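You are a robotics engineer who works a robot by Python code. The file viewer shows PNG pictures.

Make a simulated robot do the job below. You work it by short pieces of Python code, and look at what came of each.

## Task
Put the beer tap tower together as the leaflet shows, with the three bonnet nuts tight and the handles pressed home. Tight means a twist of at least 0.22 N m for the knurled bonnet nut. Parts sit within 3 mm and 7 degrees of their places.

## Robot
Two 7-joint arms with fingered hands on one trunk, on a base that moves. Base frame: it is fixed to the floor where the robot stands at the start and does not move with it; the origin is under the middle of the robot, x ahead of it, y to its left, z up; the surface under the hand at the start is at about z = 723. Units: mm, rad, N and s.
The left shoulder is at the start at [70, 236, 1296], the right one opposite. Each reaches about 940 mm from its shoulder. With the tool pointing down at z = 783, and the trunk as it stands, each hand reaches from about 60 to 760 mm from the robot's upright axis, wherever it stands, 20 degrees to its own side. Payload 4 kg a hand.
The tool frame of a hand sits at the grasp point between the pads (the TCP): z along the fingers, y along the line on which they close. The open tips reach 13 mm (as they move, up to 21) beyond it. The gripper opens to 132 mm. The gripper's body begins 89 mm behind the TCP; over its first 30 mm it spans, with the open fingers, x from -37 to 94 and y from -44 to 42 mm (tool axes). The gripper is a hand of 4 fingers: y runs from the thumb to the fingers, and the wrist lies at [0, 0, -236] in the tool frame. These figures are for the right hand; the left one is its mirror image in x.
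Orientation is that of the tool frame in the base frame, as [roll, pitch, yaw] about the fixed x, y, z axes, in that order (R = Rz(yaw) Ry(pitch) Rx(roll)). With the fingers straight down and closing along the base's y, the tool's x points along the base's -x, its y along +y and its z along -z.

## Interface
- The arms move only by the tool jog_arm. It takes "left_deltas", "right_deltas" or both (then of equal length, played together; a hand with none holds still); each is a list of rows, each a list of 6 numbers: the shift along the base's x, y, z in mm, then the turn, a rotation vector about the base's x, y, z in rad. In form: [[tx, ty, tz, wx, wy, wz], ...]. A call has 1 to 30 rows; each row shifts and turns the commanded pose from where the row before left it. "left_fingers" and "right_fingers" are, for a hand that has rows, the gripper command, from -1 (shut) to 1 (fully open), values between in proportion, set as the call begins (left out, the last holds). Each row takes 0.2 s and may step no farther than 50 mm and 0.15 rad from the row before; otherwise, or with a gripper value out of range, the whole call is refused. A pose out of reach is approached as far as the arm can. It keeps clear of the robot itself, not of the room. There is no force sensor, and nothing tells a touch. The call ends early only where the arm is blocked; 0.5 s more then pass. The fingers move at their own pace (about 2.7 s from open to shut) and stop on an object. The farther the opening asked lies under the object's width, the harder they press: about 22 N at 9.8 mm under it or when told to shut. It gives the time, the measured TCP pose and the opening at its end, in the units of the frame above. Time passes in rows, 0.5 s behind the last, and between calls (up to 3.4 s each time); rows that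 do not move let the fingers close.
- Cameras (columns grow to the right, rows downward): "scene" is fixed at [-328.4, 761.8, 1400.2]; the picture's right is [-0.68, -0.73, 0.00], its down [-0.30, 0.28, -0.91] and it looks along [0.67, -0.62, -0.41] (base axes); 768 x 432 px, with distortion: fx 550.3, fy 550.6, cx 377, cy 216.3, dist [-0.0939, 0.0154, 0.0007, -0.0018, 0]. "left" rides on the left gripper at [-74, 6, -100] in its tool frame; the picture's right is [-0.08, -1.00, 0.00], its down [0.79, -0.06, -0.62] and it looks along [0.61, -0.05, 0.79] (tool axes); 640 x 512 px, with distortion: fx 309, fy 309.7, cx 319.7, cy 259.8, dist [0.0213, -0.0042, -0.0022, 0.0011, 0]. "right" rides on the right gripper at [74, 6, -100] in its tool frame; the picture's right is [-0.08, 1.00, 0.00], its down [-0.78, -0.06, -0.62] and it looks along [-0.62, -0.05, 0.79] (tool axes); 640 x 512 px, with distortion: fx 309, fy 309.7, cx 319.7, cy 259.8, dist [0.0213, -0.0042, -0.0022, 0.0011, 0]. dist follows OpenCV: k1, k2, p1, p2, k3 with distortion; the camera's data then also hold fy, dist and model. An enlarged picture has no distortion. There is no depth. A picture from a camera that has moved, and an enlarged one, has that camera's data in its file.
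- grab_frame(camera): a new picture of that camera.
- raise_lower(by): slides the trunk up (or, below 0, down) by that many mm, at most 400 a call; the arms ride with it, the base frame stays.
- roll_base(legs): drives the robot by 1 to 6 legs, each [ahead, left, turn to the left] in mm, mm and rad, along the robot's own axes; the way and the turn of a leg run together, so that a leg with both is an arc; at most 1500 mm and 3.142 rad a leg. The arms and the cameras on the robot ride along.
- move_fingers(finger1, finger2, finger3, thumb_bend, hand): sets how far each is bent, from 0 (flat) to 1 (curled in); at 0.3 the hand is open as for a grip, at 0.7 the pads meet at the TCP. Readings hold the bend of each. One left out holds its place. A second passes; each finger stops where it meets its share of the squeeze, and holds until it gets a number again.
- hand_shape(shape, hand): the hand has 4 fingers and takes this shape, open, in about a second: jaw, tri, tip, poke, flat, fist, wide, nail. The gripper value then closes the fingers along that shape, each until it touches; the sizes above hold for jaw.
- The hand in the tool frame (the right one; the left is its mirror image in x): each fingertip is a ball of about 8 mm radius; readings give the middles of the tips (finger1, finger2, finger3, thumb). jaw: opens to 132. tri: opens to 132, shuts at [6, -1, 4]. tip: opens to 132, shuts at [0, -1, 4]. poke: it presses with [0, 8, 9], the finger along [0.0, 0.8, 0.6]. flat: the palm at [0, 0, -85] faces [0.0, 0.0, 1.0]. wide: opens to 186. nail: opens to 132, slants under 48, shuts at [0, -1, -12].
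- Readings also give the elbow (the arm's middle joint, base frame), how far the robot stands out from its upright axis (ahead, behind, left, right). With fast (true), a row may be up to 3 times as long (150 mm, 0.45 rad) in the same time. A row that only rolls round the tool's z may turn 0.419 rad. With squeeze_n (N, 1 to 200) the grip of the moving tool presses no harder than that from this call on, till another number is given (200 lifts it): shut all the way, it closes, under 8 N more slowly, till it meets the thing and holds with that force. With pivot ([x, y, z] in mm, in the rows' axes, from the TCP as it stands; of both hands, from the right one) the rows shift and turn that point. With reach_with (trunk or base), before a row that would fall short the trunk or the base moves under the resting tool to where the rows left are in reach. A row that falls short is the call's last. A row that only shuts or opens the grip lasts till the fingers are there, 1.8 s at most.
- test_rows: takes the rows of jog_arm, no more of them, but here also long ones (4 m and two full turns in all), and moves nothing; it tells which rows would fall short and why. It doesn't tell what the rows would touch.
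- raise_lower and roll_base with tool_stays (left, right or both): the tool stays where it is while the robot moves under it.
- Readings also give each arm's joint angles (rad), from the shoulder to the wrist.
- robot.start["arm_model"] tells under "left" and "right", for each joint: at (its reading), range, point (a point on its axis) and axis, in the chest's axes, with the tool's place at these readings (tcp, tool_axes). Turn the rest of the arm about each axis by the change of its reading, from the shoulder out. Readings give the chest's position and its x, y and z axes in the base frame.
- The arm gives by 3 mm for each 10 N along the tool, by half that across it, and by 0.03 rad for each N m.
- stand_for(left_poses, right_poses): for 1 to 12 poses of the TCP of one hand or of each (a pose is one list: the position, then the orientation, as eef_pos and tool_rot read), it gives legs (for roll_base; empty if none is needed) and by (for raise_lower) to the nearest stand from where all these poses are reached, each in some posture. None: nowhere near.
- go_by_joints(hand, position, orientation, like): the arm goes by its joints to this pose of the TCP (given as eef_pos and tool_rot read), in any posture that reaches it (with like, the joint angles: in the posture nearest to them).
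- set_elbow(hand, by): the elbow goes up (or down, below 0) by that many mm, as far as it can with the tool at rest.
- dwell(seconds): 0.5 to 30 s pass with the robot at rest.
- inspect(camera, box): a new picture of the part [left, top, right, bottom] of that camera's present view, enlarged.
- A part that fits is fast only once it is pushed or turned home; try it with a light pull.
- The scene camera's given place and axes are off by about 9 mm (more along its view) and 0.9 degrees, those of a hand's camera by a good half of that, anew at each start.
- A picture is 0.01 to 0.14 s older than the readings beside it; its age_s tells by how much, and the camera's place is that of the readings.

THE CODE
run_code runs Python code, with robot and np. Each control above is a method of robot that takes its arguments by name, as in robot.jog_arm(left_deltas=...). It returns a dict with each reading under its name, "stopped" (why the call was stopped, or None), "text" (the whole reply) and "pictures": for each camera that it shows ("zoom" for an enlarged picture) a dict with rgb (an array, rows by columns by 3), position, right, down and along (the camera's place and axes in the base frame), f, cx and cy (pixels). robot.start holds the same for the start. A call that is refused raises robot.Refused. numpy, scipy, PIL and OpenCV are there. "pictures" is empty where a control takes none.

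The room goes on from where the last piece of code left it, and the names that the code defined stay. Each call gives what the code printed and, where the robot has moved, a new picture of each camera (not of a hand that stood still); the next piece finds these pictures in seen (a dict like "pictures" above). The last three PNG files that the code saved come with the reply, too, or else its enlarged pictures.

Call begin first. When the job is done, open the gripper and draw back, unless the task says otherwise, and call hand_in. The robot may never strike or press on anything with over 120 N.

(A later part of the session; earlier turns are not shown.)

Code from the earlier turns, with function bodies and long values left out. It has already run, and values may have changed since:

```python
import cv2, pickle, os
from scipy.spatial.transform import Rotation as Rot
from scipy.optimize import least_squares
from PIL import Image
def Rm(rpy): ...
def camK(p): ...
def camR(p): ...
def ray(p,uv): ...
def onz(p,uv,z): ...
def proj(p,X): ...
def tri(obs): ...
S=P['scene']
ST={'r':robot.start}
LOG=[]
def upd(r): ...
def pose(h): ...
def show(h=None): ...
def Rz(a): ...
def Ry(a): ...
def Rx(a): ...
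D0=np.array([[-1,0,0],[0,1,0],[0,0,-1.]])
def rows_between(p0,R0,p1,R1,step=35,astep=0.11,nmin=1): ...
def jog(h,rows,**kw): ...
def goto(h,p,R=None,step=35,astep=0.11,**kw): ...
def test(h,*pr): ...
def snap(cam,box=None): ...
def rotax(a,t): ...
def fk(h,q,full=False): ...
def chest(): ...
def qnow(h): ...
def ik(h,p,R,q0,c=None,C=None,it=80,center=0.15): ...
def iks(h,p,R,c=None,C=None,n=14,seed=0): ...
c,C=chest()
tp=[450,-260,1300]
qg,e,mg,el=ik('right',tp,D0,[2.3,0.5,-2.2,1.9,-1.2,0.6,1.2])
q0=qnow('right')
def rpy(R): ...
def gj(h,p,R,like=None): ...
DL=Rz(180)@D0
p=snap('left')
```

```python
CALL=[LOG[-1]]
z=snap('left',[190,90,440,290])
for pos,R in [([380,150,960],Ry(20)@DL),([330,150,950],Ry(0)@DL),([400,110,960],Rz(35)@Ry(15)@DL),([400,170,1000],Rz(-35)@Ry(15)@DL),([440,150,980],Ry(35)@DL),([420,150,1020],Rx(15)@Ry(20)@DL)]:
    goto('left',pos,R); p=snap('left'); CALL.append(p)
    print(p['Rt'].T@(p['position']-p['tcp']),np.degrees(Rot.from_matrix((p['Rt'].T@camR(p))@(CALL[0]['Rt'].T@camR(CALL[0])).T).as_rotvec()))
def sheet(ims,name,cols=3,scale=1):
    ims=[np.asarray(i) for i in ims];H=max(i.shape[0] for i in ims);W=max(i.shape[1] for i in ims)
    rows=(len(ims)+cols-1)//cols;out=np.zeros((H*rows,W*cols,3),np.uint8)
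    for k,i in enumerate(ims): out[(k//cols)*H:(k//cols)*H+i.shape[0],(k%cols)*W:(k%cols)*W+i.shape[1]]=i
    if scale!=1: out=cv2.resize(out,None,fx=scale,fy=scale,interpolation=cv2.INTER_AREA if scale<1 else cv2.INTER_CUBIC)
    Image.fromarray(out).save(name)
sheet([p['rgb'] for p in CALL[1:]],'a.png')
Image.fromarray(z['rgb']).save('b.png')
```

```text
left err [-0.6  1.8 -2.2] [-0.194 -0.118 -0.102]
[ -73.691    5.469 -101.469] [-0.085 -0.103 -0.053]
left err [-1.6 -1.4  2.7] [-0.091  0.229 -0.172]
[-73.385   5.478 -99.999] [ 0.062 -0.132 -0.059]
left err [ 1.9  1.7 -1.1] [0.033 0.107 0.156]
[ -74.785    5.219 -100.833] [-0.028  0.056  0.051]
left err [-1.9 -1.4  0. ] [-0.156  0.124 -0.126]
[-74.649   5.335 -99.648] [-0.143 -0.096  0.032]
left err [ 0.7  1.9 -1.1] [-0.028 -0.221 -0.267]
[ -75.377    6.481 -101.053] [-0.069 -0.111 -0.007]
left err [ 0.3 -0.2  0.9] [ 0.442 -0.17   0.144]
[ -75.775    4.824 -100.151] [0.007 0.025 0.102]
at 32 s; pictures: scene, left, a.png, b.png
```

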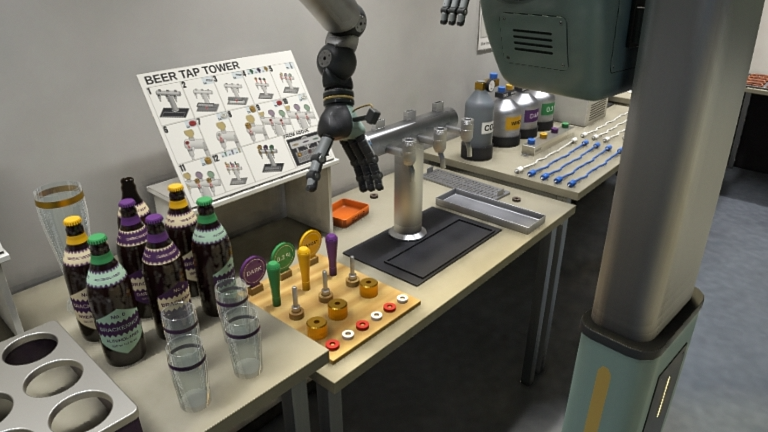

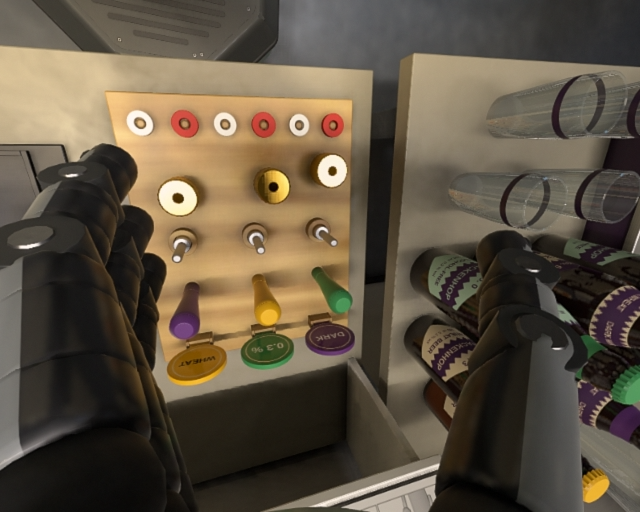

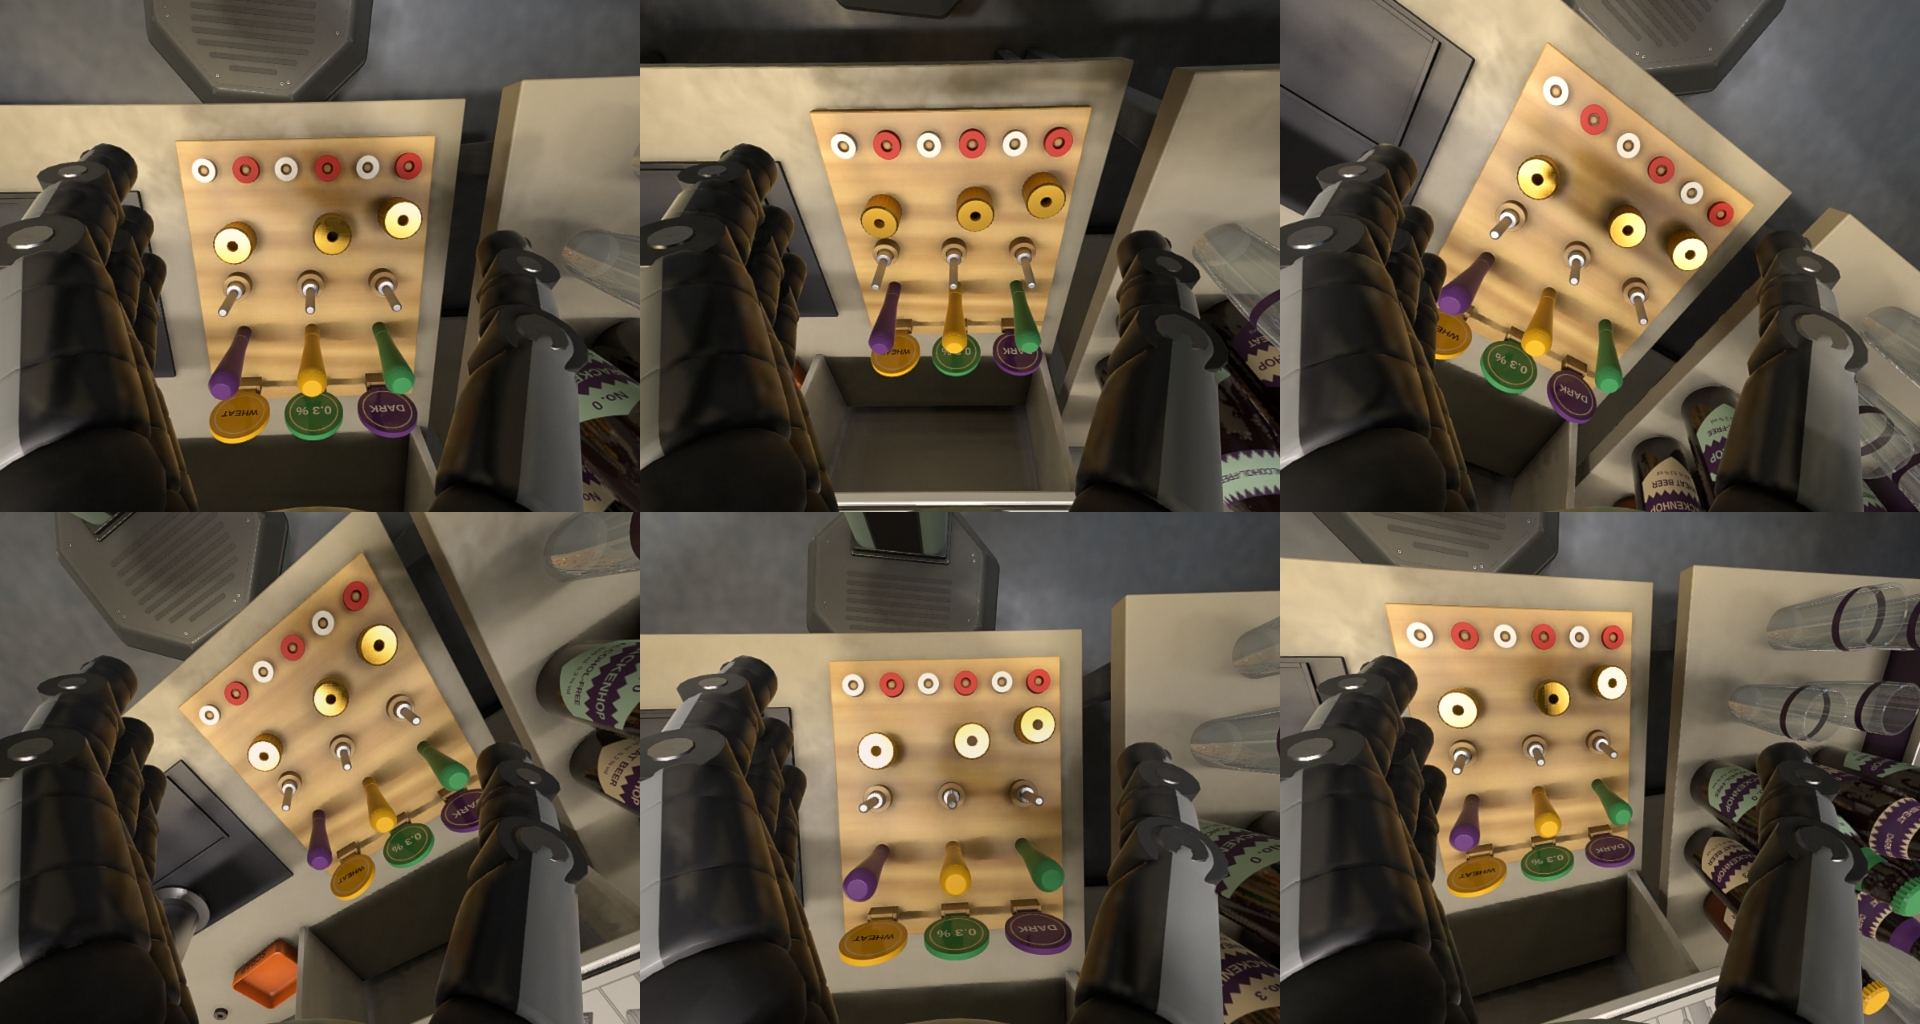

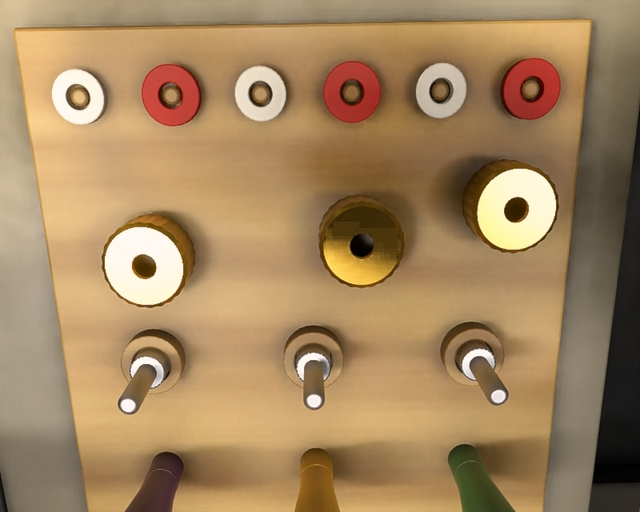

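```python
from scipy import ndimage as ndi
def blob(p,uv,kind,rad):
    u,v=uv;U=6;x0,y0=int(u-rad),int(v-rad);n=int(2*rad+1)
    if x0<0 or y0<0 or x0+n>p['rgb'].shape[1] or y0+n>p['rgb'].shape[0]: return None
    im=cv2.resize(p['rgb'][y0:y0+n,x0:x0+n],None,fx=U,fy=U,interpolation=cv2.INTER_CUBIC).astype(float)
    R,G,B=im[...,0],im[...,1],im[...,2]
    if kind=='red': m=G/(R+1)<0.55
    elif kind=='white': m=B/(R+1)>0.72
    elif kind=='hole':
        g=im.sum(2);m=g<(np.percentile(g,10)+np.percentile(g,80))/2
    elif kind=='tip':
        m=B>(np.percentile(B,40)+B.max())/2
    m=ndi.binary_fill_holes(m);lab,k=ndi.label(m)
    if k==0: return None
    c=np.array(m.shape)/2
    best=None
    for i in range(1,k+1):
        mm=lab==i
        if mm.sum()<60: continue
        cc=np.array(ndi.center_of_mass(mm));d=np.linalg.norm(cc-c)
        if best is None or d<best[0]: best=(d,cc,mm)
    if best is None: return None
    mm=best[2]
    if mm[0].any() or mm[-1].any() or mm[:,0].any() or mm[:,-1].any(): return None
    return np.array([x0+(best[1][1]+.5)/U-.5,y0+(best[1][0]+.5)/U-.5])
names=['w1','r1','w2','r2','w3','r3','n1','n2','n3','l1','l2','l3']
kinds=['white','red']*3+['hole']*3+['tip']*3
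cl={1:[(203,170),(245,169),(286,169),(327,168),(367,167),(408,166),(232,246),(332,237),(403,220),(223,312),(309,309),(397,307)],
2:[(203,146),(247,145),(289,145),(332,144),(375,143),(418,142),(238,222),(335,216),(405,201),(236,286),(313,285),(392,284)],
5:[(213,173),(251,172),(288,172),(325,171),(362,170),(398,169),(236,238),(332,229),(397,213),(223,294),(313,291),(399,289)],
3:[(275,91),(313,119),(348,145),(381,170),(412,192),(441,214),(257,179),(347,230),(409,255),(214,235),(294,279),(363,321)],
4:[(209,203),(236,181),(263,159),(292,135),(323,110),(356,84),(263,244),(330,187),(379,132),(286,295),(348,255),(416,209)],
6:[(140,123),(184,124),(225,124),(263,125),(299,125),(333,125),(178,198),(273,187),(332,171),(176,259),(261,250),(335,241)],
0:[(220,127),(257,127),(291,126),(327,125),(362,125),(398,124),(246,194),(331,186),(392,172),(240,249),(313,247),(385,245)]}
OBS=[]
for i,c_ in cl.items():
    for nme,kd,uv in zip(names,kinds,c_):
        b=blob(CALL[i],uv,kd,19 if kd in('red','white') else (8 if kd=='hole' else 6))
        if b is None or np.linalg.norm(b-uv)>2.0: print('miss',i,nme,b,uv);continue
        OBS.append((CALL[i],nme,b))
NOM={'left':np.array([-74,6,-100.]),'right':np.array([74,6,-100.])}
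def base_pose(p):
    # blend the two noisy readings of the camera's nominal place
    Rc=camR(p);U,_,Vt=np.linalg.svd(Rc);Rc=U@Vt
    pos=np.array(p['position'],float)
    if p['cam']!='scene' and 'tcp' in p: pos=0.5*(pos+p['tcp']+p['Rt']@NOM[p['cam']])
    return pos,Rc
def corrected(p,d,e=np.zeros(6)):
    pos,Rc=base_pose(p); q=dict(p)
    M=Rc if 'M' not in p else p['M']
    dR=M@Rot.from_rotvec(d[3:]).as_matrix()@M.T
    R2=Rot.from_rotvec(e[3:]).as_matrix()@dR@Rc
    q['position']=pos+M@d[:3]+e[:3];q['right'],q['down'],q['along']=R2.T;return q
def bundle(OBS,cams,D0_,X0,fixed={}):
    pics=[];[pics.append(o[0]) for o in OBS if not any(o[0] is q for q in pics)]
    nm=list(X0);idx=[[k for k,q in enumerate(pics) if q is o[0]][0] for o in OBS]
    def un(x):
        D={c:x[6*i:6*i+6] for i,c in enumerate(cams)};D.update(fixed);k=6*len(cams)
        E=x[k:k+6*len(pics)].reshape(-1,6);X=x[k+6*len(pics):].reshape(-1,3);return D,E,X
    grp=[[j for j in range(len(OBS)) if idx[j]==k] for k in range(len(pics))]
    def res(x,raw=False):
        D,E,X=un(x);out=[]
        for k,pp in enumerate(pics):
            q=corrected(pp,D[pp['cam']],E[k]);uv=proj(q,X[[nm.index(OBS[j][1]) for j in grp[k]]])
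            out.append(((uv-np.array([OBS[j][2] for j in grp[k]]))/pp.get('sig',0.3)).ravel())
        if raw: return out
        for k,pp in enumerate(pics):
            s=0.01 if pp['cam']=='scene' else 1
            out.append(E[k]/(s*np.array([.6,.6,.6,.0015,.0015,.0015])))
        for c in cams: out.append(D[c]/(np.array([4,4,4,.007,.007,.007])*(2 if c=='scene' else 1)))
        return np.concatenate(out)
    x0=np.r_[np.concatenate([D0_.get(c,np.zeros(6)) for c in cams]+[[]]),np.zeros(6*len(pics)),np.array([X0[n] for n in nm]).ravel()]
    s=least_squares(res,x0,loss='soft_l1',f_scale=2,x_scale='jac');D,E,X=un(s.x)
    print('rms/sig',[round(float(np.sqrt((o**2).mean())),2) for o in res(s.x,True)])
    cov=np.linalg.inv(s.jac.T@s.jac);print('sd',np.sqrt(np.diag(cov))[:6*len(cams)]*np.tile([1,1,1,57.3,57.3,57.3],len(cams)))
    return D,E,dict(zip(nm,X))
X0={n:tri([(p,uv) for p,m,uv in OBS if m==n])[0] for n in names}
DC,E,XX=bundle(OBS,['left'],{},X0)
print(DC['left'][:3],np.degrees(DC['left'][3:]));print(E*[1,1,1,57,57,57])
for n in XX: print(n,XX[n])
```

```text
miss 1 n2 None (332, 237)
miss 6 n2 None (273, 187)
miss 6 l3 [333.441 242.57 ] (335, 241)
miss 0 n2 None (331, 186)
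rms/sig [0.16, 0.19, 0.31, 0.2, 0.21, 0.16, 0.21]
sd [1.344 1.357 2.226 0.183 0.187 0.279]
[0.84  1.088 2.551] [-0.084  0.227 -0.141]
[[-0.101  0.193 -0.015  0.023  0.015 -0.007]
 [ 0.04   0.049  0.448 -0.005 -0.036  0.01 ]
 [ 0.124 -0.362 -0.139 -0.019 -0.004 -0.028]
 [-0.051 -0.159 -0.458 -0.024  0.     0.025]
 [ 0.088  0.057  0.365  0.001 -0.01  -0.013]
 [-0.13   0.226 -0.255  0.022  0.018  0.015]
 [ 0.031 -0.014  0.061 -0.015 -0.007  0.013]]
w1 [367.326  37.185 738.337]
r1 [363.068  80.221 735.934]
w2 [359.234 122.063 738.456]
r2 [355.054 165.1   735.767]
w3 [351.199 206.967 738.632]
r3 [347.026 249.869 735.897]
n1 [439.808  71.118 761.378]
n2 [422.408 174.669 761.316]
n3 [400.08  245.766 761.857]
l1 [495.089  70.918 803.034]
l2 [487.243 155.846 802.927]
l3 [478.968 240.73  803.184]
at 32 s; pictures: none, as the robot has not moved
```

```python
def base_pose(p):
    Rc=camR(p);U,_,Vt=np.linalg.svd(Rc);return np.array(p['position'],float),U@Vt
DC,E,XX=bundle(OBS,['left'],{},X0)
print(DC['left'][:3],np.degrees(DC['left'][3:]));print(E*[1,1,1,57,57,57])
for n in XX: print(n,XX[n])
print(repr(CALL[1]['position']),['%.6f'%x for x in CALL[1]['right']])
for i in range(3):
    p=snap('left'); print(p['position'],p['right'])
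    upd(robot.dwell(seconds=0.5)); print(pose('left')[0])
```

```text
rms/sig [0.16, 0.21, 0.3, 0.2, 0.22, 0.18, 0.2]
sd [1.341 1.364 2.273 0.184 0.187 0.285]
[0.557 1.404 3.76 ] [-0.14   0.21  -0.239]
[[-0.411  0.168 -0.083  0.021  0.049 -0.011]
 [-0.006  0.063  0.691 -0.001 -0.039  0.007]
 [-0.025 -0.057 -0.299  0.009  0.011 -0.028]
 [ 0.013 -0.239 -0.418 -0.033 -0.005  0.024]
 [ 0.202  0.111  0.548  0.008 -0.027 -0.015]
 [-0.008  0.13  -0.416  0.008  0.     0.023]
 [ 0.219 -0.179  0.064 -0.035 -0.032  0.007]]
w1 [368.26   37.78  740.347]
r1 [363.973  80.506 737.954]
w2 [360.105 122.044 740.453]
r2 [355.898 164.756 737.786]
w3 [352.009 206.3   740.637]
r3 [347.813 248.852 737.944]
n1 [440.16   71.581 763.235]
n2 [422.721 174.367 763.145]
n3 [400.444 244.897 763.695]
l1 [495.036  71.477 804.597]
l2 [487.103 155.815 804.465]
l3 [478.741 240.067 804.7  ]
array([ 344.6,  146.8, 1078.3]) ['-0.072000', '0.997200', '0.022800']
[ 383.1  113.1 1135.2] [-0.074  0.954  0.291]
[ 420.6  150.1 1020.5]
[ 383.5  113.9 1134.4] [-0.071  0.954  0.291]
[ 420.7  150.2 1020.4]
[ 383.7  114.1 1134.4] [-0.071  0.954  0.291]
[ 420.6  150.1 1020.4]
at 33 s; pictures: scene
```

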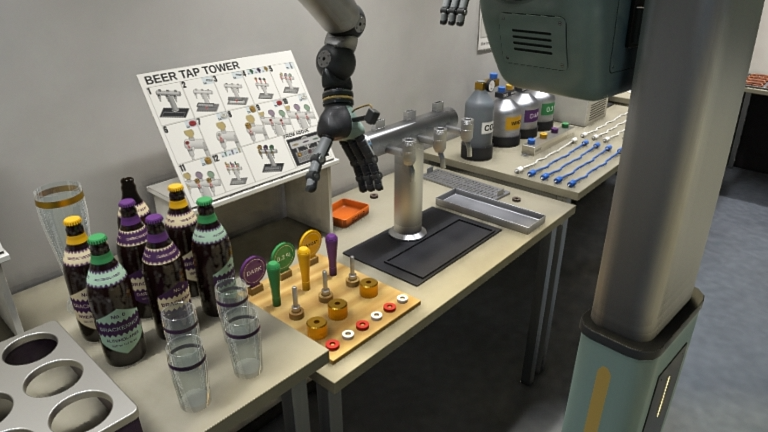

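```python
def base_pose(p):
    Rc=camR(p);U,_,Vt=np.linalg.svd(Rc);Rc=U@Vt
    pos=np.array(p['position'],float)
    if p['cam']!='scene' and 'tcp' in p: pos=0.5*(pos+p['tcp']+p['Rt']@NOM[p['cam']])
    return pos,Rc
DC,E,XX=bundle(OBS,['left'],{},X0)
DC['right']=np.zeros(6);DC['scene']=np.zeros(6)
def cor(p): return corrected(p,DC[p['cam']])
S=dict(S);S['cam']='scene'
print('left table corner',tri([(S,(329,352)),(cor(CALL[0]),(491,47)),(cor(CALL[6]),(412,54))]))
print('table corner',tri([(cor(CALL[1]),(465,99)),(cor(CALL[0]),(449,63)),(cor(CALL[3]),(511,191)),(cor(CALL[2]),(492,58))]))
print('board corner',tri([(cor(CALL[1]),(177,141)),(cor(CALL[0]),(195,100)),(cor(CALL[3]),(269,43)),(cor(CALL[4]),(179,195))]))
print('glass rim',tri([(S,(241,323)),(cor(CALL[6]),(560,108))]),tri([(S,(230,290)),(cor(CALL[6]),(548,202))]))
print('bottle cap',tri([(S,(204,200)),(cor(CALL[6]),(630,386))]),tri([(S,(175,187)),(cor(CALL[6]),(596,487))]))
def wait(s=0.5): return upd(robot.dwell(seconds=s))
goto('left',[380,200,1150],DL);goto('left',[360,380,1200],DL)
goto('right',[400,-100,1220],Ry(10)@D0)
CALR=[]
for pos,R in [([400,20,1100],Rx(12)@Ry(15)@D0),([360,90,980],Rx(8)@Ry(12)@D0)]:
    r=test('right',(pos,R))
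    goto('right',pos,R); wait(); CALR.append(snap('right'))
show()
sheet([p['rgb'] for p in CALR],'a.png',2)
```

```text
rms/sig [0.16, 0.19, 0.31, 0.2, 0.21, 0.16, 0.21]
sd [1.344 1.357 2.226 0.183 0.187 0.279]
left table corner (array([279.432, 307.545, 803.623]), [0.82, 0.98, 1.0])
table corner (array([276.436, 305.313, 713.183]), [0.64, 0.58, 0.92, 1.13])
board corner (array([341.094,   9.687, 732.676]), [0.51, 0.78, 0.5, 0.52])
glass rim (array([331.773, 429.462, 889.593]), [8.62, 8.62]) (array([410.161, 410.856, 911.804]), [0.52, 0.52])
bottle cap (array([ 521.6  ,  383.408, 1029.947]), [2.31, 2.31]) (array([ 618.187,  394.406, 1031.284]), [0.79, 0.79])
left err [-0.5 -2.2 -0.8] [-0.321  0.171  0.402]
left err [ 2.1 -6.7 -1.4] [-0.435 -0.171 -0.23 ]
right err [-0.2 -0.1  0.3] [-0.09  -0.26  -0.247]
every row is in reach
right fingertips at the last pose, as now bent (base frame): [[376.0, 91.0, 1117.0], [398.0, 92.0, 1111.0], [420.0, 93.0, 1105.0], [398.0, -54.0, 1081.0]]
right err [-0.9  1.3 -1.9] [ 0.143  0.413 -0.105]
every row is in reach
right fingertips at the last pose, as now bent (base frame): [[336.0, 161.0, 992.0], [359.0, 161.0, 987.0], [381.0, 162.0, 983.0], [360.0, 14.0, 968.0]]
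right err [-1.5 -2.9 -0.5] [-0.284 -0.087  0.233]
left pos [363.0, 375.3, 1198.2] rot [3.136, -0.004, -0.004] gap 131.7 q [2.705, 1.278, -2.562, 2.347, -1.463, 0.272, 0.93] elb [144.1, 563.9, 1530.9]
right pos [359.1, 89.2, 980.7] rot [3.004, -0.204, -3.109] gap 131.8 q [1.648, -0.047, -2.157, 1.719, -0.808, 0.169, 1.737] elb [416.5, -192.8, 1447.6]
t 44.2 chest [4.7, 2.5, 1436.3]
at 44 s; pictures: scene, right, left, a.png
```

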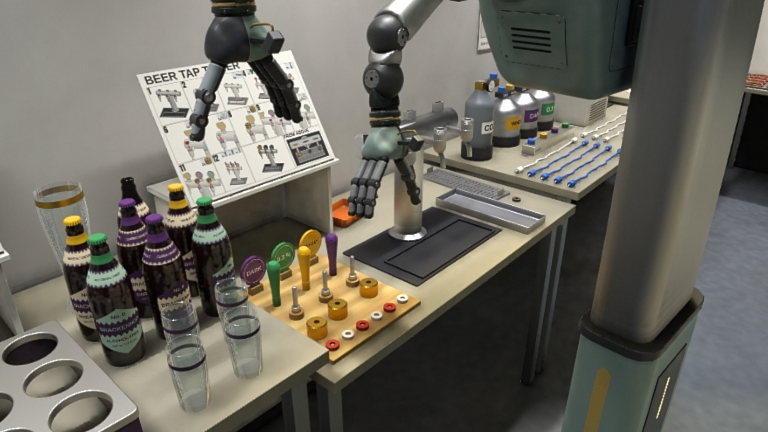

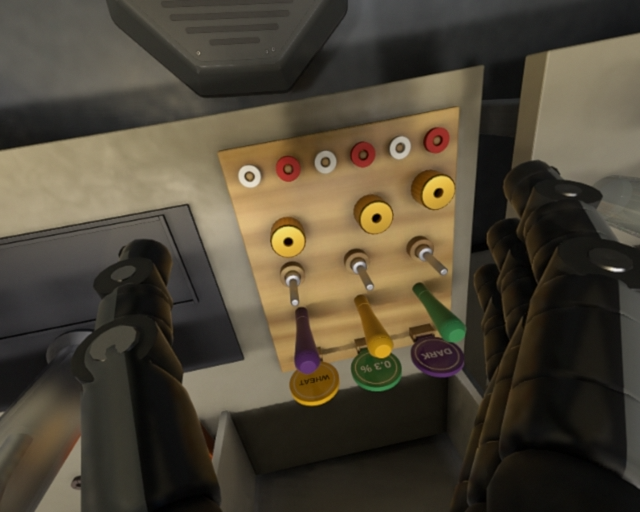

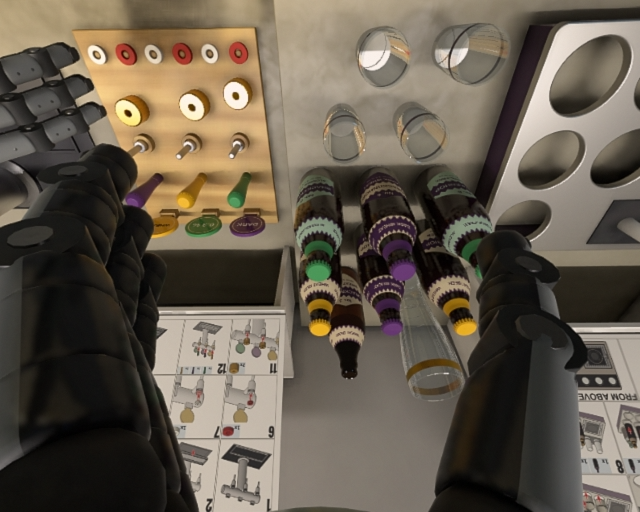

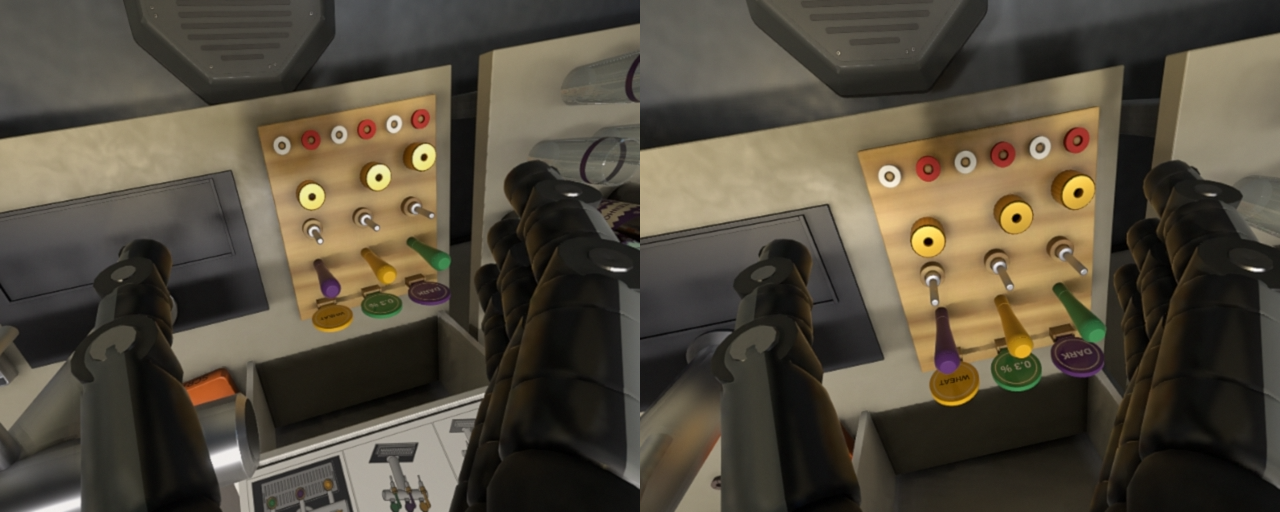

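```python
for pos,R in [([380,130,900],Rz(30)@Ry(10)@D0),([400,130,900],Rz(75)@Ry(15)@D0),([370,130,900],Rz(-30)@Ry(15)@D0),([420,120,920],Ry(32)@D0),([330,100,900],Ry(-8)@D0)]:
    r=test('right',(pos,R))
    if 'every row' not in r['text']: continue
    goto('right',pos,R); wait(); CALR.append(snap('right'))
sheet([p['rgb'] for p in CALR[2:]],'a.png',3)
def autoobs(p,tol=5):
    out=[];q=cor(p)
    for nme,kd in zip(names,kinds):
        uv=proj(q,XX[nme])[0];sc=309/np.linalg.norm(XX[nme]-q['position'])
        b=blob(p,uv,kd,int({'red':20,'white':20,'hole':9.5,'tip':7}[kd]*sc+1))
        if b is None: continue
        b=blob(p,b,kd,int({'red':20,'white':20,'hole':9.5,'tip':7}[kd]*sc+1))
        if b is None or np.linalg.norm(b-uv)>tol: continue
        out.append((p,nme,b))
    return out
OBSR=[]
for p in CALR:
    o=autoobs(p);print([(n,np.round(b-proj(cor(p),XX[n])[0],1).tolist()) for _,n,b in o]);OBSR+=o
```

```text
every row is in reach
right fingertips at the last pose, as now bent (base frame): [[324.0, 181.0, 900.0], [343.0, 192.0, 897.0], [363.0, 203.0, 893.0], [418.0, 63.0, 897.0]]
right err [-0.4 -2.8  1.3] [0.133 0.174 0.078]
right hand would fall short: row 1 (row 1: the arm would meet the robot's body; short by 14.0 mm and 0.524 rad; no clear posture reaches the last pose from here; it does with the base 71.0 mm ahead and 71.0 to the left; it does with the tool turned by [0.227, 0.122, -0.052] rad about the base axes; with reach_with the robot looks for a place from which the rows are in reach)
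right fingertips at the last pose, as now bent (base frame): [[324.0, 127.0, 901.0], [330.0, 149.0, 895.0], [335.0, 170.0, 889.0], [474.0, 111.0, 896.0]]
every row is in reach
right fingertips at the last pose, as now bent (base frame): [[388.0, 207.0, 901.0], [407.0, 196.0, 895.0], [427.0, 185.0, 889.0], [333.0, 67.0, 896.0]]
right err [ 2.   0.6 -1.5] [-0.08  -0.073 -0.22 ]
right hand would fall short: row 1 (row 1: joint 2 at its end (1 is at the shoulder); short by 11.0 mm and 0.122 rad; the last pose is in reach with the trunk moved by -100.0 mm; with reach_with the robot looks for a place from which the rows are in reach)
right fingertips at the last pose, as now bent (base frame): [[398.0, 195.0, 929.0], [417.0, 195.0, 917.0], [437.0, 195.0, 905.0], [418.0, 46.0, 917.0]]
every row is in reach
right fingertips at the last pose, as now bent (base frame): [[308.0, 175.0, 893.0], [330.0, 175.0, 896.0], [353.0, 175.0, 899.0], [331.0, 26.0, 897.0]]
right err [ 0.2 -0.2  0.2] [0.034 0.093 0.153]
[('w1', [-0.1, 2.4]), ('w2', [-0.3, 2.9]), ('l1', [-0.5, 2.4]), ('l2', [-0.8, 2.5])]
[('w1', [1.7, 2.7]), ('r1', [1.6, 2.7]), ('w2', [1.5, 3.1]), ('r2', [1.2, 3.3]), ('w3', [1.2, 3.5]), ('n1', [1.1, 2.6]), ('n2', [1.0, 3.2]), ('l1', [1.1, 2.7]), ('l2', [0.9, 2.9]), ('l3', [0.3, 3.0])]
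[('w1', [0.5, 2.4]), ('r1', [0.6, 2.7]), ('w2', [0.6, 2.9]), ('r2', [0.3, 3.0]), ('w3', [0.1, 3.1]), ('r3', [-0.3, 3.1]), ('n1', [-0.1, 2.4]), ('n2', [-0.1, 2.7]), ('n3', [-0.3, 3.0]), ('l1', [-0.2, 2.9]), ('l2', [0.0, 2.9]), ('l3', [-0.3, 2.6])]
[('w1', [2.3, 3.3]), ('r1', [2.5, 3.8]), ('n1', [2.0, 3.8]), ('l1', [2.0, 3.9])]
[('w1', [2.1, 2.6]), ('r1', [2.1, 3.0]), ('w2', [2.3, 3.4]), ('w3', [1.8, 4.2]), ('n1', [1.2, 2.8]), ('n2', [1.3, 3.6]), ('l1', [1.0, 2.0]), ('l2', [0.7, 2.7])]
at 51 s; pictures: scene, right, a.png
```

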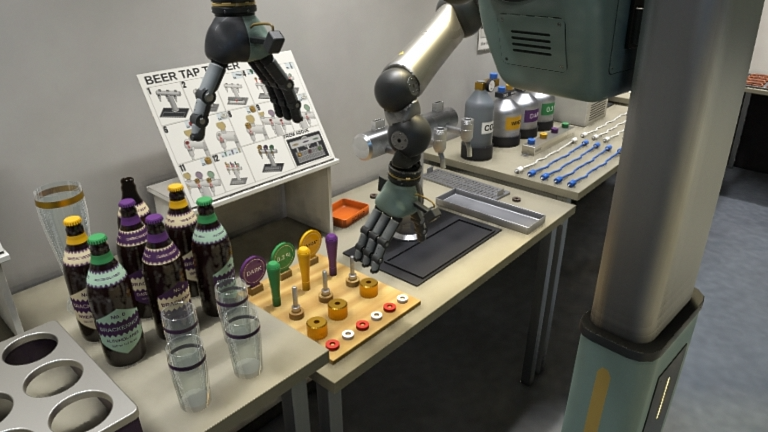

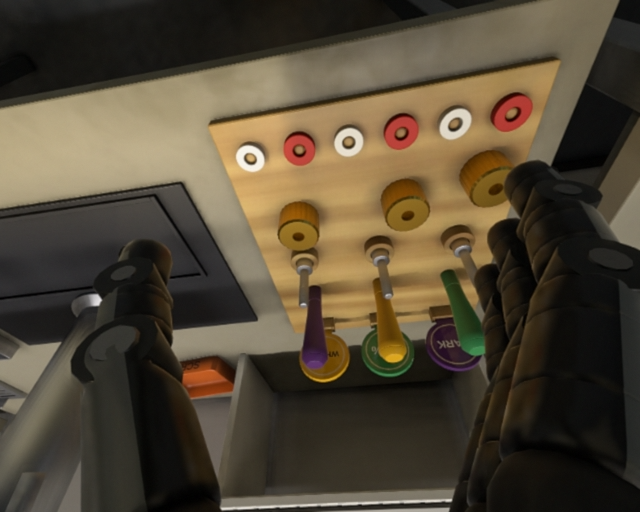

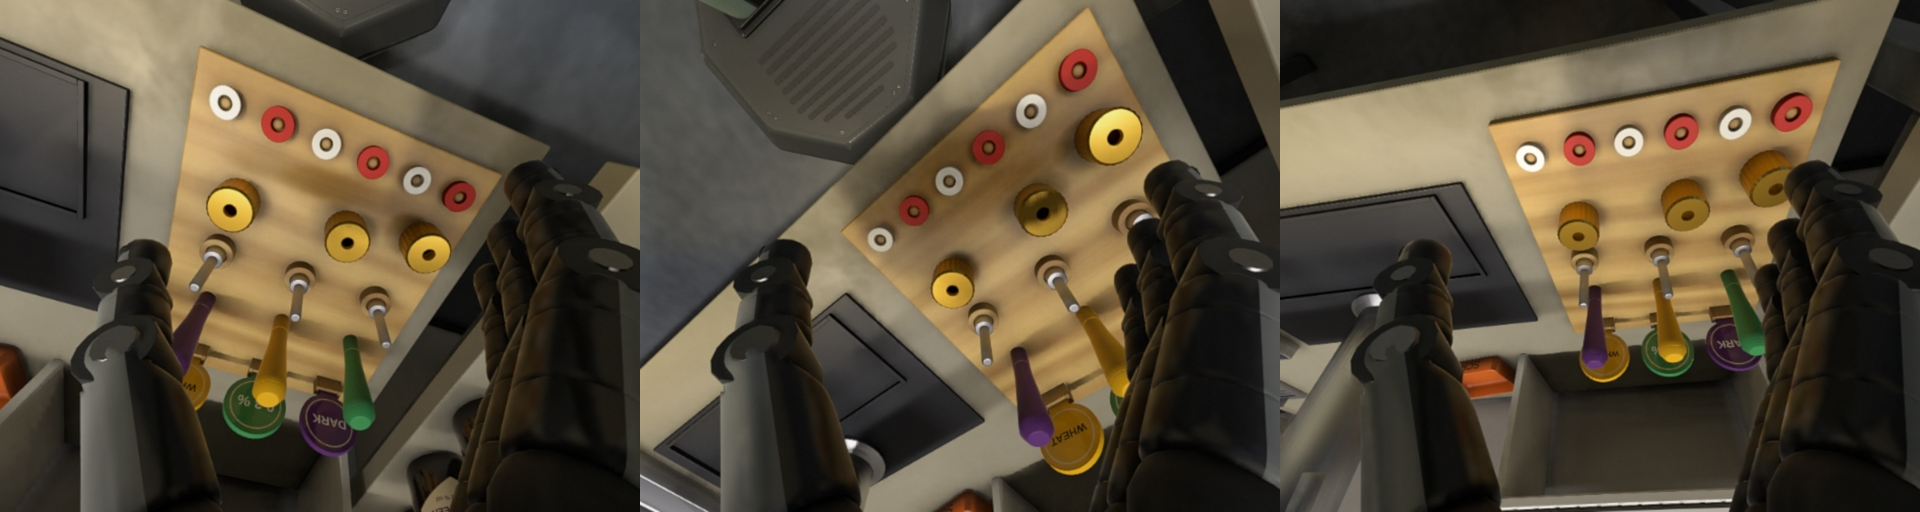

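```python
DC2,E,XX=bundle(OBS+OBSR,['left','right'],DC,XX);DC.update(DC2)
pl=snap('left');CALL.append(pl)
OBSR=sum([autoobs(p,2) for p in CALR],[])+autoobs(pl,3)
print(len(OBSR))
DC2,E,XX=bundle(OBS+OBSR,['left','right'],DC,XX);DC.update(DC2)
for c in ('left','right'): print(DC[c][:3],np.degrees(DC[c][3:]))
for n in XX: print(n,XX[n])
goto('right',[340,80,1130],D0)
TW=[]
for pos,R in [([450,-100,1150],Ry(5)@D0),([520,-220,1170],Ry(20)@D0),([440,-340,1150],Ry(0)@D0),([520,-450,1130],Rx(12)@Ry(15)@D0)]:
    r=test('right',(pos,R))
    if 'every row' not in r['text']: continue
    goto('right',pos,R); wait(); TW.append(snap('right'))
sheet([p['rgb'] for p in TW],'a.png',2,1.5)
```

```text
rms/sig [0.18, 0.18, 0.32, 0.22, 0.27, 0.14, 0.22, 0.19, 0.24, 0.2, 0.23, 0.34]
sd [1.085 1.104 1.583 0.151 0.155 0.22  1.071 1.209 1.454 0.165 0.168 0.213]
59
rms/sig [0.18, 0.17, 0.34, 0.22, 0.26, 0.15, 0.23, 0.19, 0.21, 0.21, 0.38, 0.38, 0.26]
sd [0.99  1.006 1.324 0.135 0.134 0.166 1.016 1.089 1.23  0.141 0.154 0.167]
[0.602 1.826 3.818] [-0.025  0.147 -0.125]
[-3.523 -2.374  0.584] [ 0.022  0.413 -0.189]
w1 [368.093  36.948 738.362]
r1 [363.873  79.821 735.851]
w2 [360.097 121.617 738.37 ]
r2 [355.96  164.471 735.638]
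w3 [352.12  206.334 738.333]
r3 [347.979 249.115 735.561]
n1 [440.421  70.728 761.473]
n2 [423.18  173.988 761.318]
n3 [400.973 245.005 761.435]
l1 [495.651  70.551 802.733]
l2 [487.759 155.25  802.806]
l3 [479.624 239.907 802.758]
right err [ 2.1 -0.2 -2.8] [-0.023  0.057  0.091]
every row is in reach
right fingertips at the last pose, as now bent (base frame): [[426.0, -26.0, 1148.0], [449.0, -26.0, 1146.0], [472.0, -26.0, 1144.0], [449.0, -175.0, 1147.0]]
right err [0.5 1.5 1.1] [ 0.262 -0.072  0.068]
every row is in reach
right fingertips at the last pose, as now bent (base frame): [[495.0, -146.0, 1172.0], [516.0, -146.0, 1164.0], [538.0, -146.0, 1156.0], [517.0, -295.0, 1165.0]]
right err [-0.9 -1.5 -2.4] [-0.032  0.397  0.046]
every row is in reach
right fingertips at the last pose, as now bent (base frame): [[416.0, -265.0, 1146.0], [439.0, -265.0, 1146.0], [462.0, -265.0, 1146.0], [439.0, -414.0, 1147.0]]
right err [-0.6  0.7  0.6] [ 0.149 -0.114  0.149]
every row is in reach
right fingertips at the last pose, as now bent (base frame): [[497.0, -377.0, 1146.0], [519.0, -376.0, 1141.0], [541.0, -375.0, 1135.0], [519.0, -522.0, 1111.0]]
right err [-0.2 -1.1 -0.4] [ 0.045  0.178 -0.018]
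at 63 s; pictures: scene, right, a.png
```

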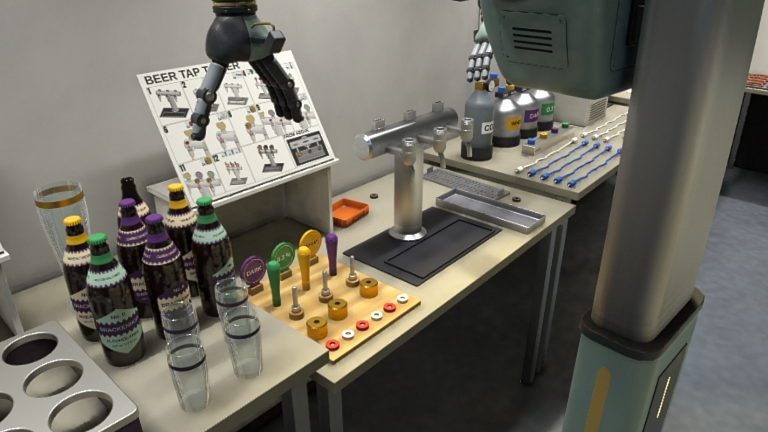

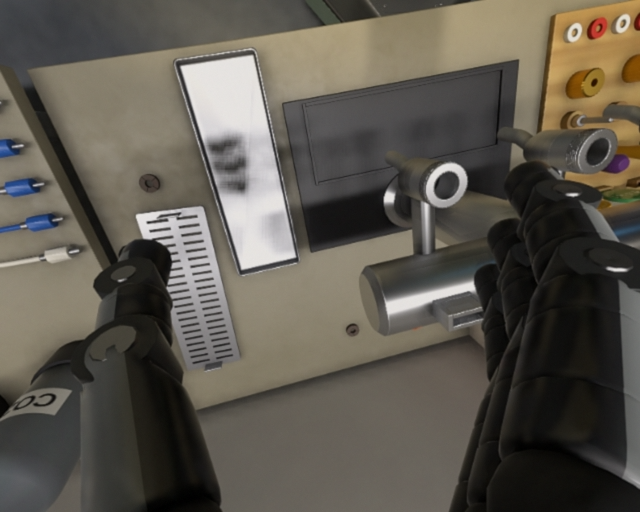

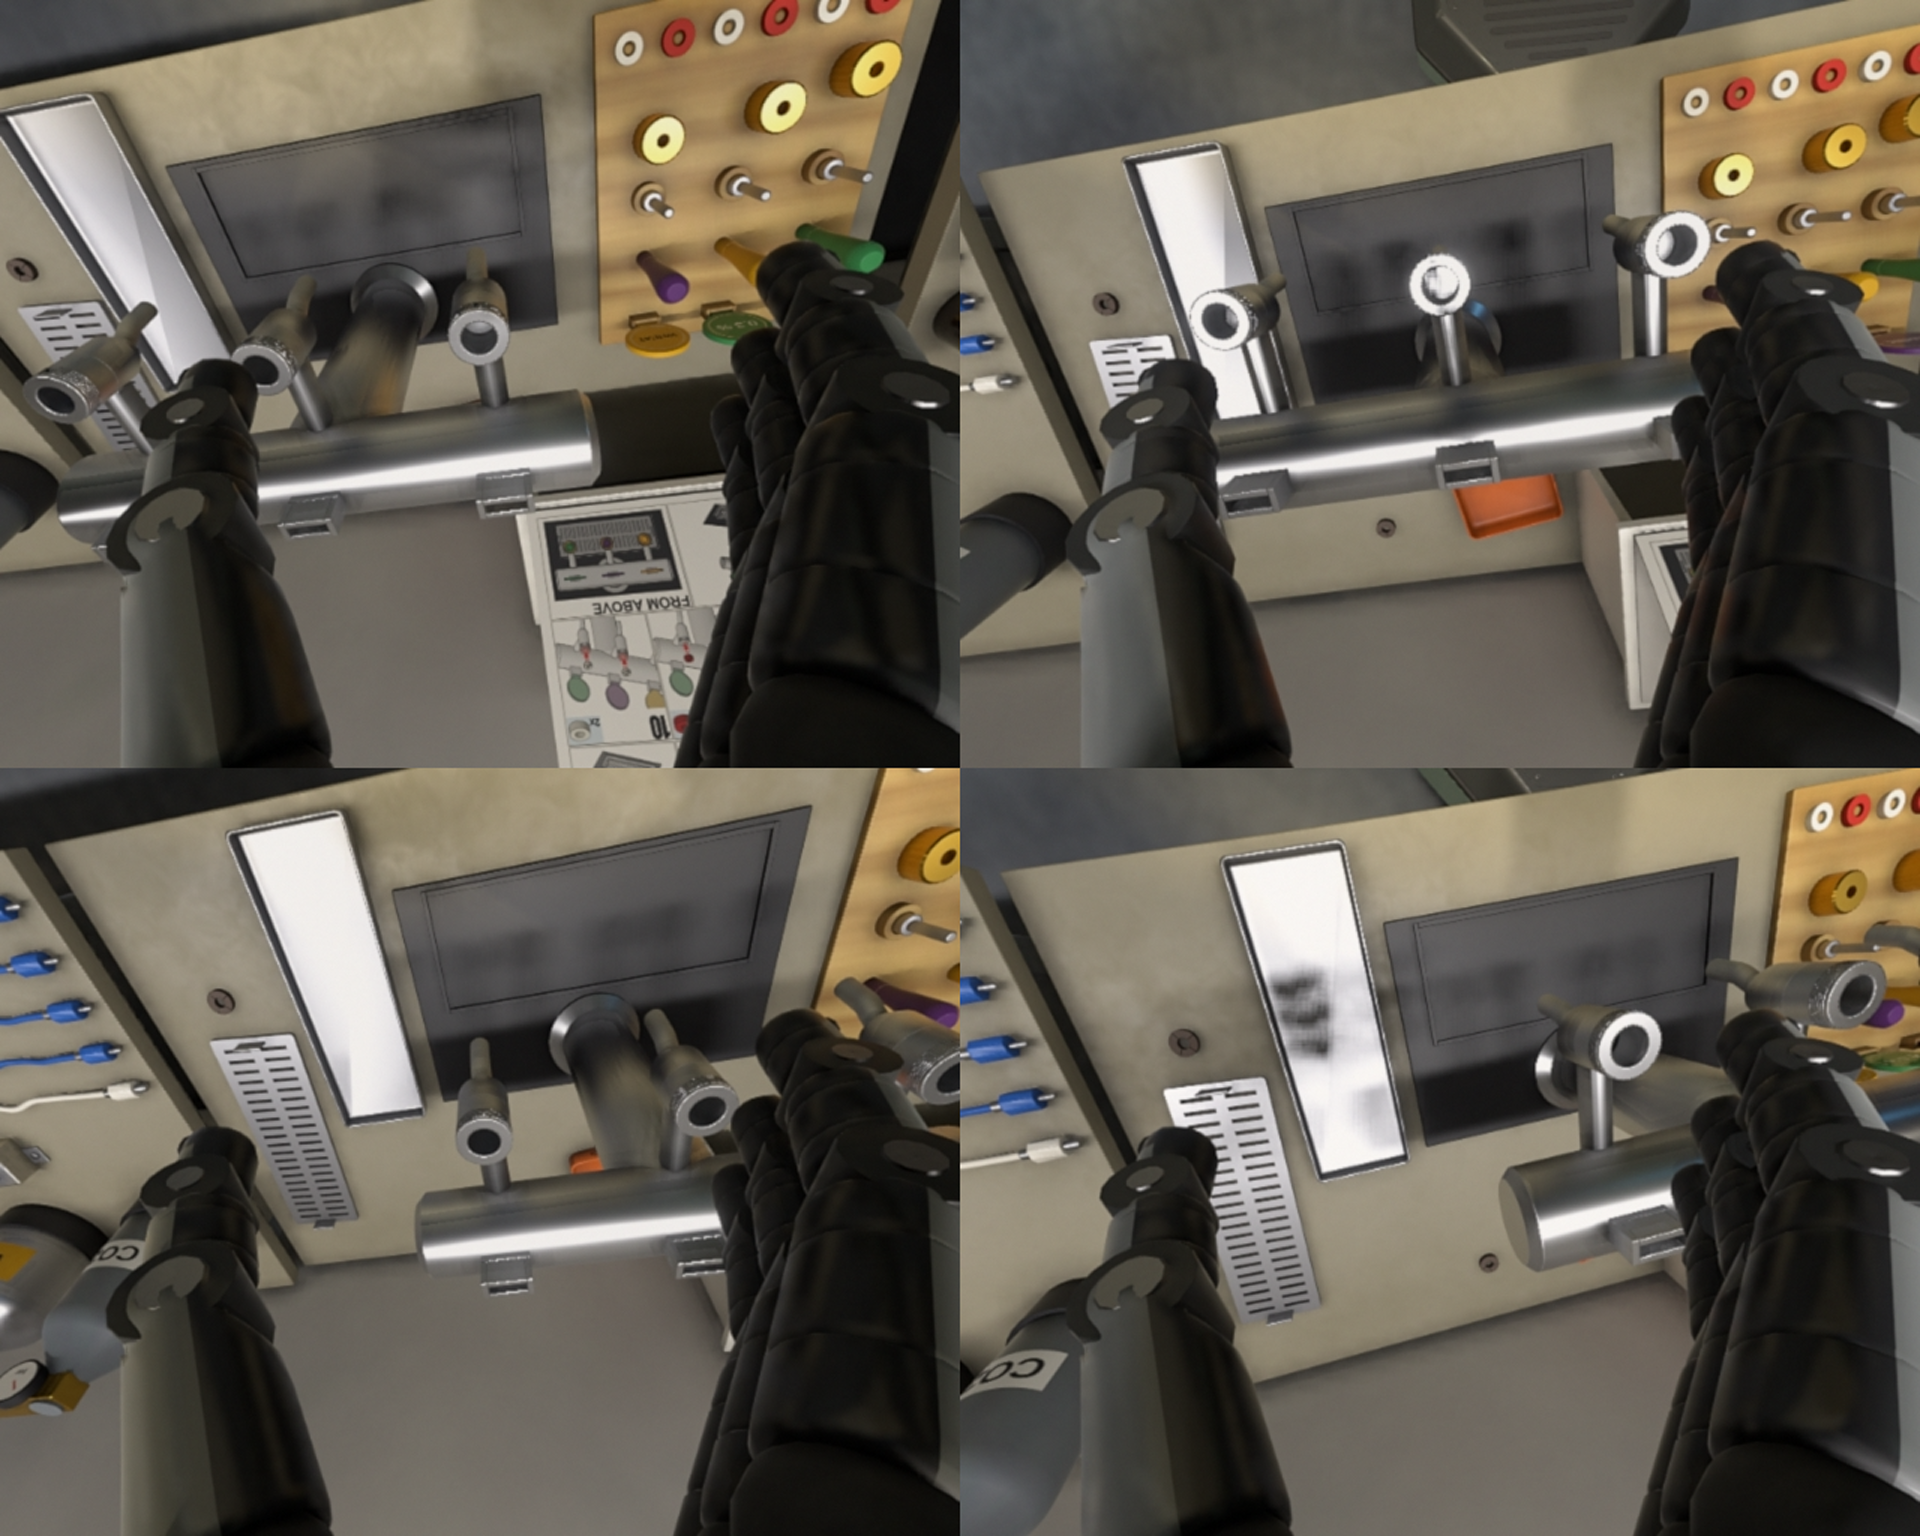

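```python
def s2(k,uv): return (TW[k],np.array([(uv[0]-960*(k%2)+.5)/1.5-.5,(uv[1]-768*(k//2)+.5)/1.5-.5]))
F={'tapL':{0:(479,336),1:(1676,244)},'tapM':{0:(261,366),1:(1440,284),2:(708,1106),3:(1855,995)},'tapR':{0:(53,398),1:(1220,319),2:(483,1141),3:(1629,1044)},
'slotM':{0:(307,525),1:(1469,474),2:(704,1266)},'slotR':{1:(1249,501),2:(507,1284)},
'matFR':{0:(166,166),1:(1265,207),2:(393,889),3:(1383,922)},'matFL':{0:(541,95),1:(1612,144),2:(811,806),3:(1738,858)},'matBR':{2:(445,1101),3:(1427,1145)},
'frFR':{0:(200,175),1:(1295,212),2:(427,894)},'frFL':{0:(512,110),1:(1582,160),2:(773,827),3:(1712,874)},'frBL':{0:(521,233),1:(1587,267),2:(746,958)},'frBR':{0:(246,277),1:(1320,311),2:(449,1009),3:(1437,1043)},
'trFR':{1:(1123,159),2:(228,832),3:(1220,857)},'trFL':{0:(100,93),1:(1223,142),2:(343,810),3:(1345,840)},'trBL':{2:(424,1113),3:(1408,1161)},'trBR':{2:(348,1125),3:(1320,1179)},
'grFR':{0:(19,307),1:(1090,341),2:(211,1040),3:(1163,1088)},'grFL':{0:(99,301),1:(1171,335),2:(294,1034),3:(1265,1077)},'grBL':{2:(357,1218),3:(1321,1308)},'old':{0:(21,269),1:(1105,303),2:(221,1000),3:(1184,1042)}}
G={}
for n,d in F.items():
    G[n],e=tri([(cor(s2(k,uv)[0]),s2(k,uv)[1]) for k,uv in d.items()]);print(n,G[n],e)
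z1=snap('right',[120,30,340,290]);z2=snap('right',[120,190,280,390]);z3=snap('scene',[415,155,555,245])
```

```text
tapL [ 493.578 -105.128 1035.776] [0.58, 0.58]
tapM [ 503.603 -224.458 1037.617] [0.69, 1.38, 1.29, 1.47]
tapR [ 514.651 -344.547 1039.497] [0.27, 0.03, 0.37, 0.29]
slotM [ 599.142 -216.153 1066.19 ] [1.15, 1.07, 0.61]
slotR [ 609.61  -336.268 1065.834] [0.48, 0.48]
matFR [ 434.051 -425.625  723.405] [0.81, 0.93, 0.46, 0.5]
matFL [398.897 -39.335 722.999] [1.07, 1.21, 1.06, 1.23]
matBR [ 673.66  -402.023  727.185] [0.54, 0.54]
frFR [ 442.177 -392.679  724.925] [2.6, 0.4, 2.28]
frFL [411.062 -68.478 722.843] [2.76, 3.31, 0.64, 1.99]
frBL [525.241 -61.028 723.268] [1.56, 1.72, 0.63]
frBR [ 553.935 -381.706  727.845] [0.69, 1.18, 1.44, 1.32]
trFR [ 379.045 -560.522  743.324] [1.26, 1.06, 0.88]
trFL [ 369.383 -453.806  735.269] [2.31, 0.87, 2.32, 2.06]
trBL [ 684.19  -428.936  739.042] [1.18, 1.18]
trBR [ 689.792 -530.291  745.229] [0.79, 0.79]
grFR [ 572.847 -669.699  725.435] [1.55, 1.8, 0.47, 1.1]
grFL [ 571.605 -568.616  726.251] [0.46, 0.48, 0.18, 0.15]
grBL [ 875.544 -563.247  732.04 ] [1.84, 1.84]
old [ 528.392 -637.897  725.433] [0.86, 1.3, 0.63, 0.52]
at 63 s; pictures: 093_zoom.png, 094_zoom.png, 095_zoom.png
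```

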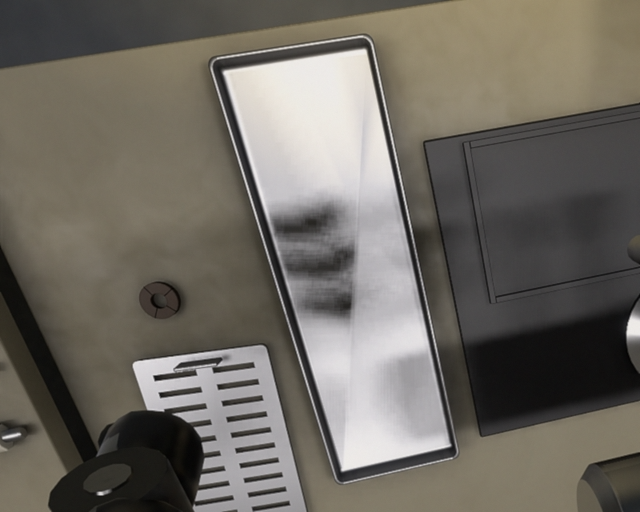

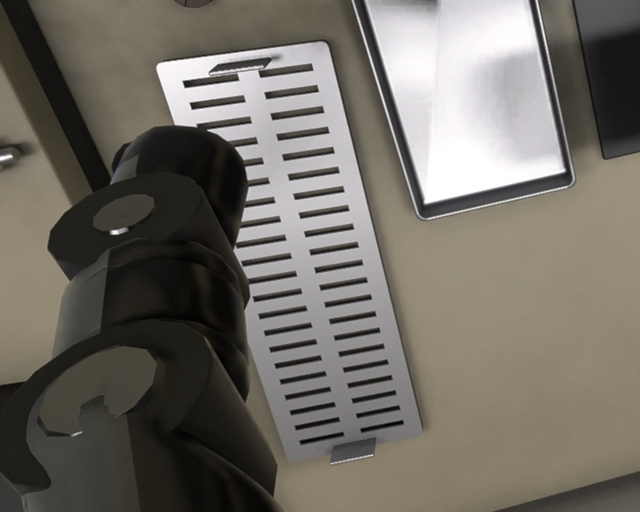

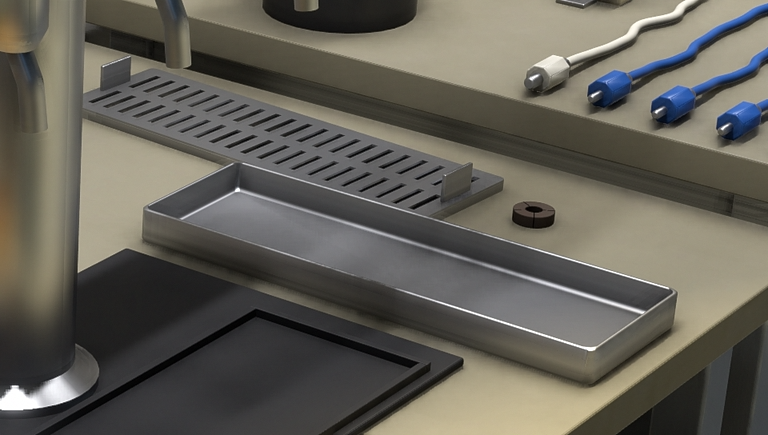

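```python
print({k:v for k,v in z1.items() if k!='rgb'});print({k:v for k,v in TW[3].items() if k!='rgb'})
OBST=sum([autoobs(p,4) for p in TW],[]);print([(n,np.round(b-proj(cor(p),XX[n])[0],1).tolist()) for p,n,b in OBST])
zs=snap('scene',[280,245,420,360]);zt=snap('scene',[355,95,485,175])
def grid(p,name=None,step=50):
    im=p['rgb'].copy();return im
Image.fromarray(cv2.resize(zs['rgb'],None,fx=2,fy=2,interpolation=cv2.INTER_CUBIC)).save('a.png')
Image.fromarray(cv2.resize(zt['rgb'],None,fx=2,fy=2,interpolation=cv2.INTER_CUBIC)).save('b.png')
```

```text
{'position': array([ 473.9, -467.7, 1244.4]), 'right': array([0.08 , 0.979, 0.185]), 'down': array([ 0.917, -0.145,  0.37 ]), 'along': array([ 0.389,  0.14 , -0.91 ]), 'f': 617.9, 'cx': 498.2, 'cy': 451.5, 'age_s': 0.024, 'cam': 'right', 'tcp': array([ 519.2, -451.7, 1130. ]), 'Rt': array([[-0.966,  0.005, -0.259],
       [-0.048,  0.979,  0.199],
       [ 0.254,  0.205, -0.945]])}
{'position': array([ 473.9, -467.7, 1244.4]), 'right': array([0.08 , 0.979, 0.185]), 'down': array([ 0.917, -0.145,  0.37 ]), 'along': array([ 0.389,  0.14 , -0.91 ]), 'f': 309.0, 'cx': 319.7, 'cy': 259.8, 'fy': 309.7, 'dist': array([ 0.021, -0.004, -0.002,  0.001,  0.   ]), 'model': 'radial', 'age_s': 0.024, 'cam': 'right', 'tcp': array([ 519.2, -451.7, 1130. ]), 'Rt': array([[-0.966,  0.005, -0.259],
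       [-0.048,  0.979,  0.199],
       [ 0.254,  0.205, -0.945]])}
[('n1', [0.2, 1.4]), ('l1', [0.5, 1.2]), ('l2', [0.5, 1.1]), ('l1', [-1.1, 1.0]), ('l1', [0.5, 1.1])]
at 63 s; pictures: a.png, b.png
```

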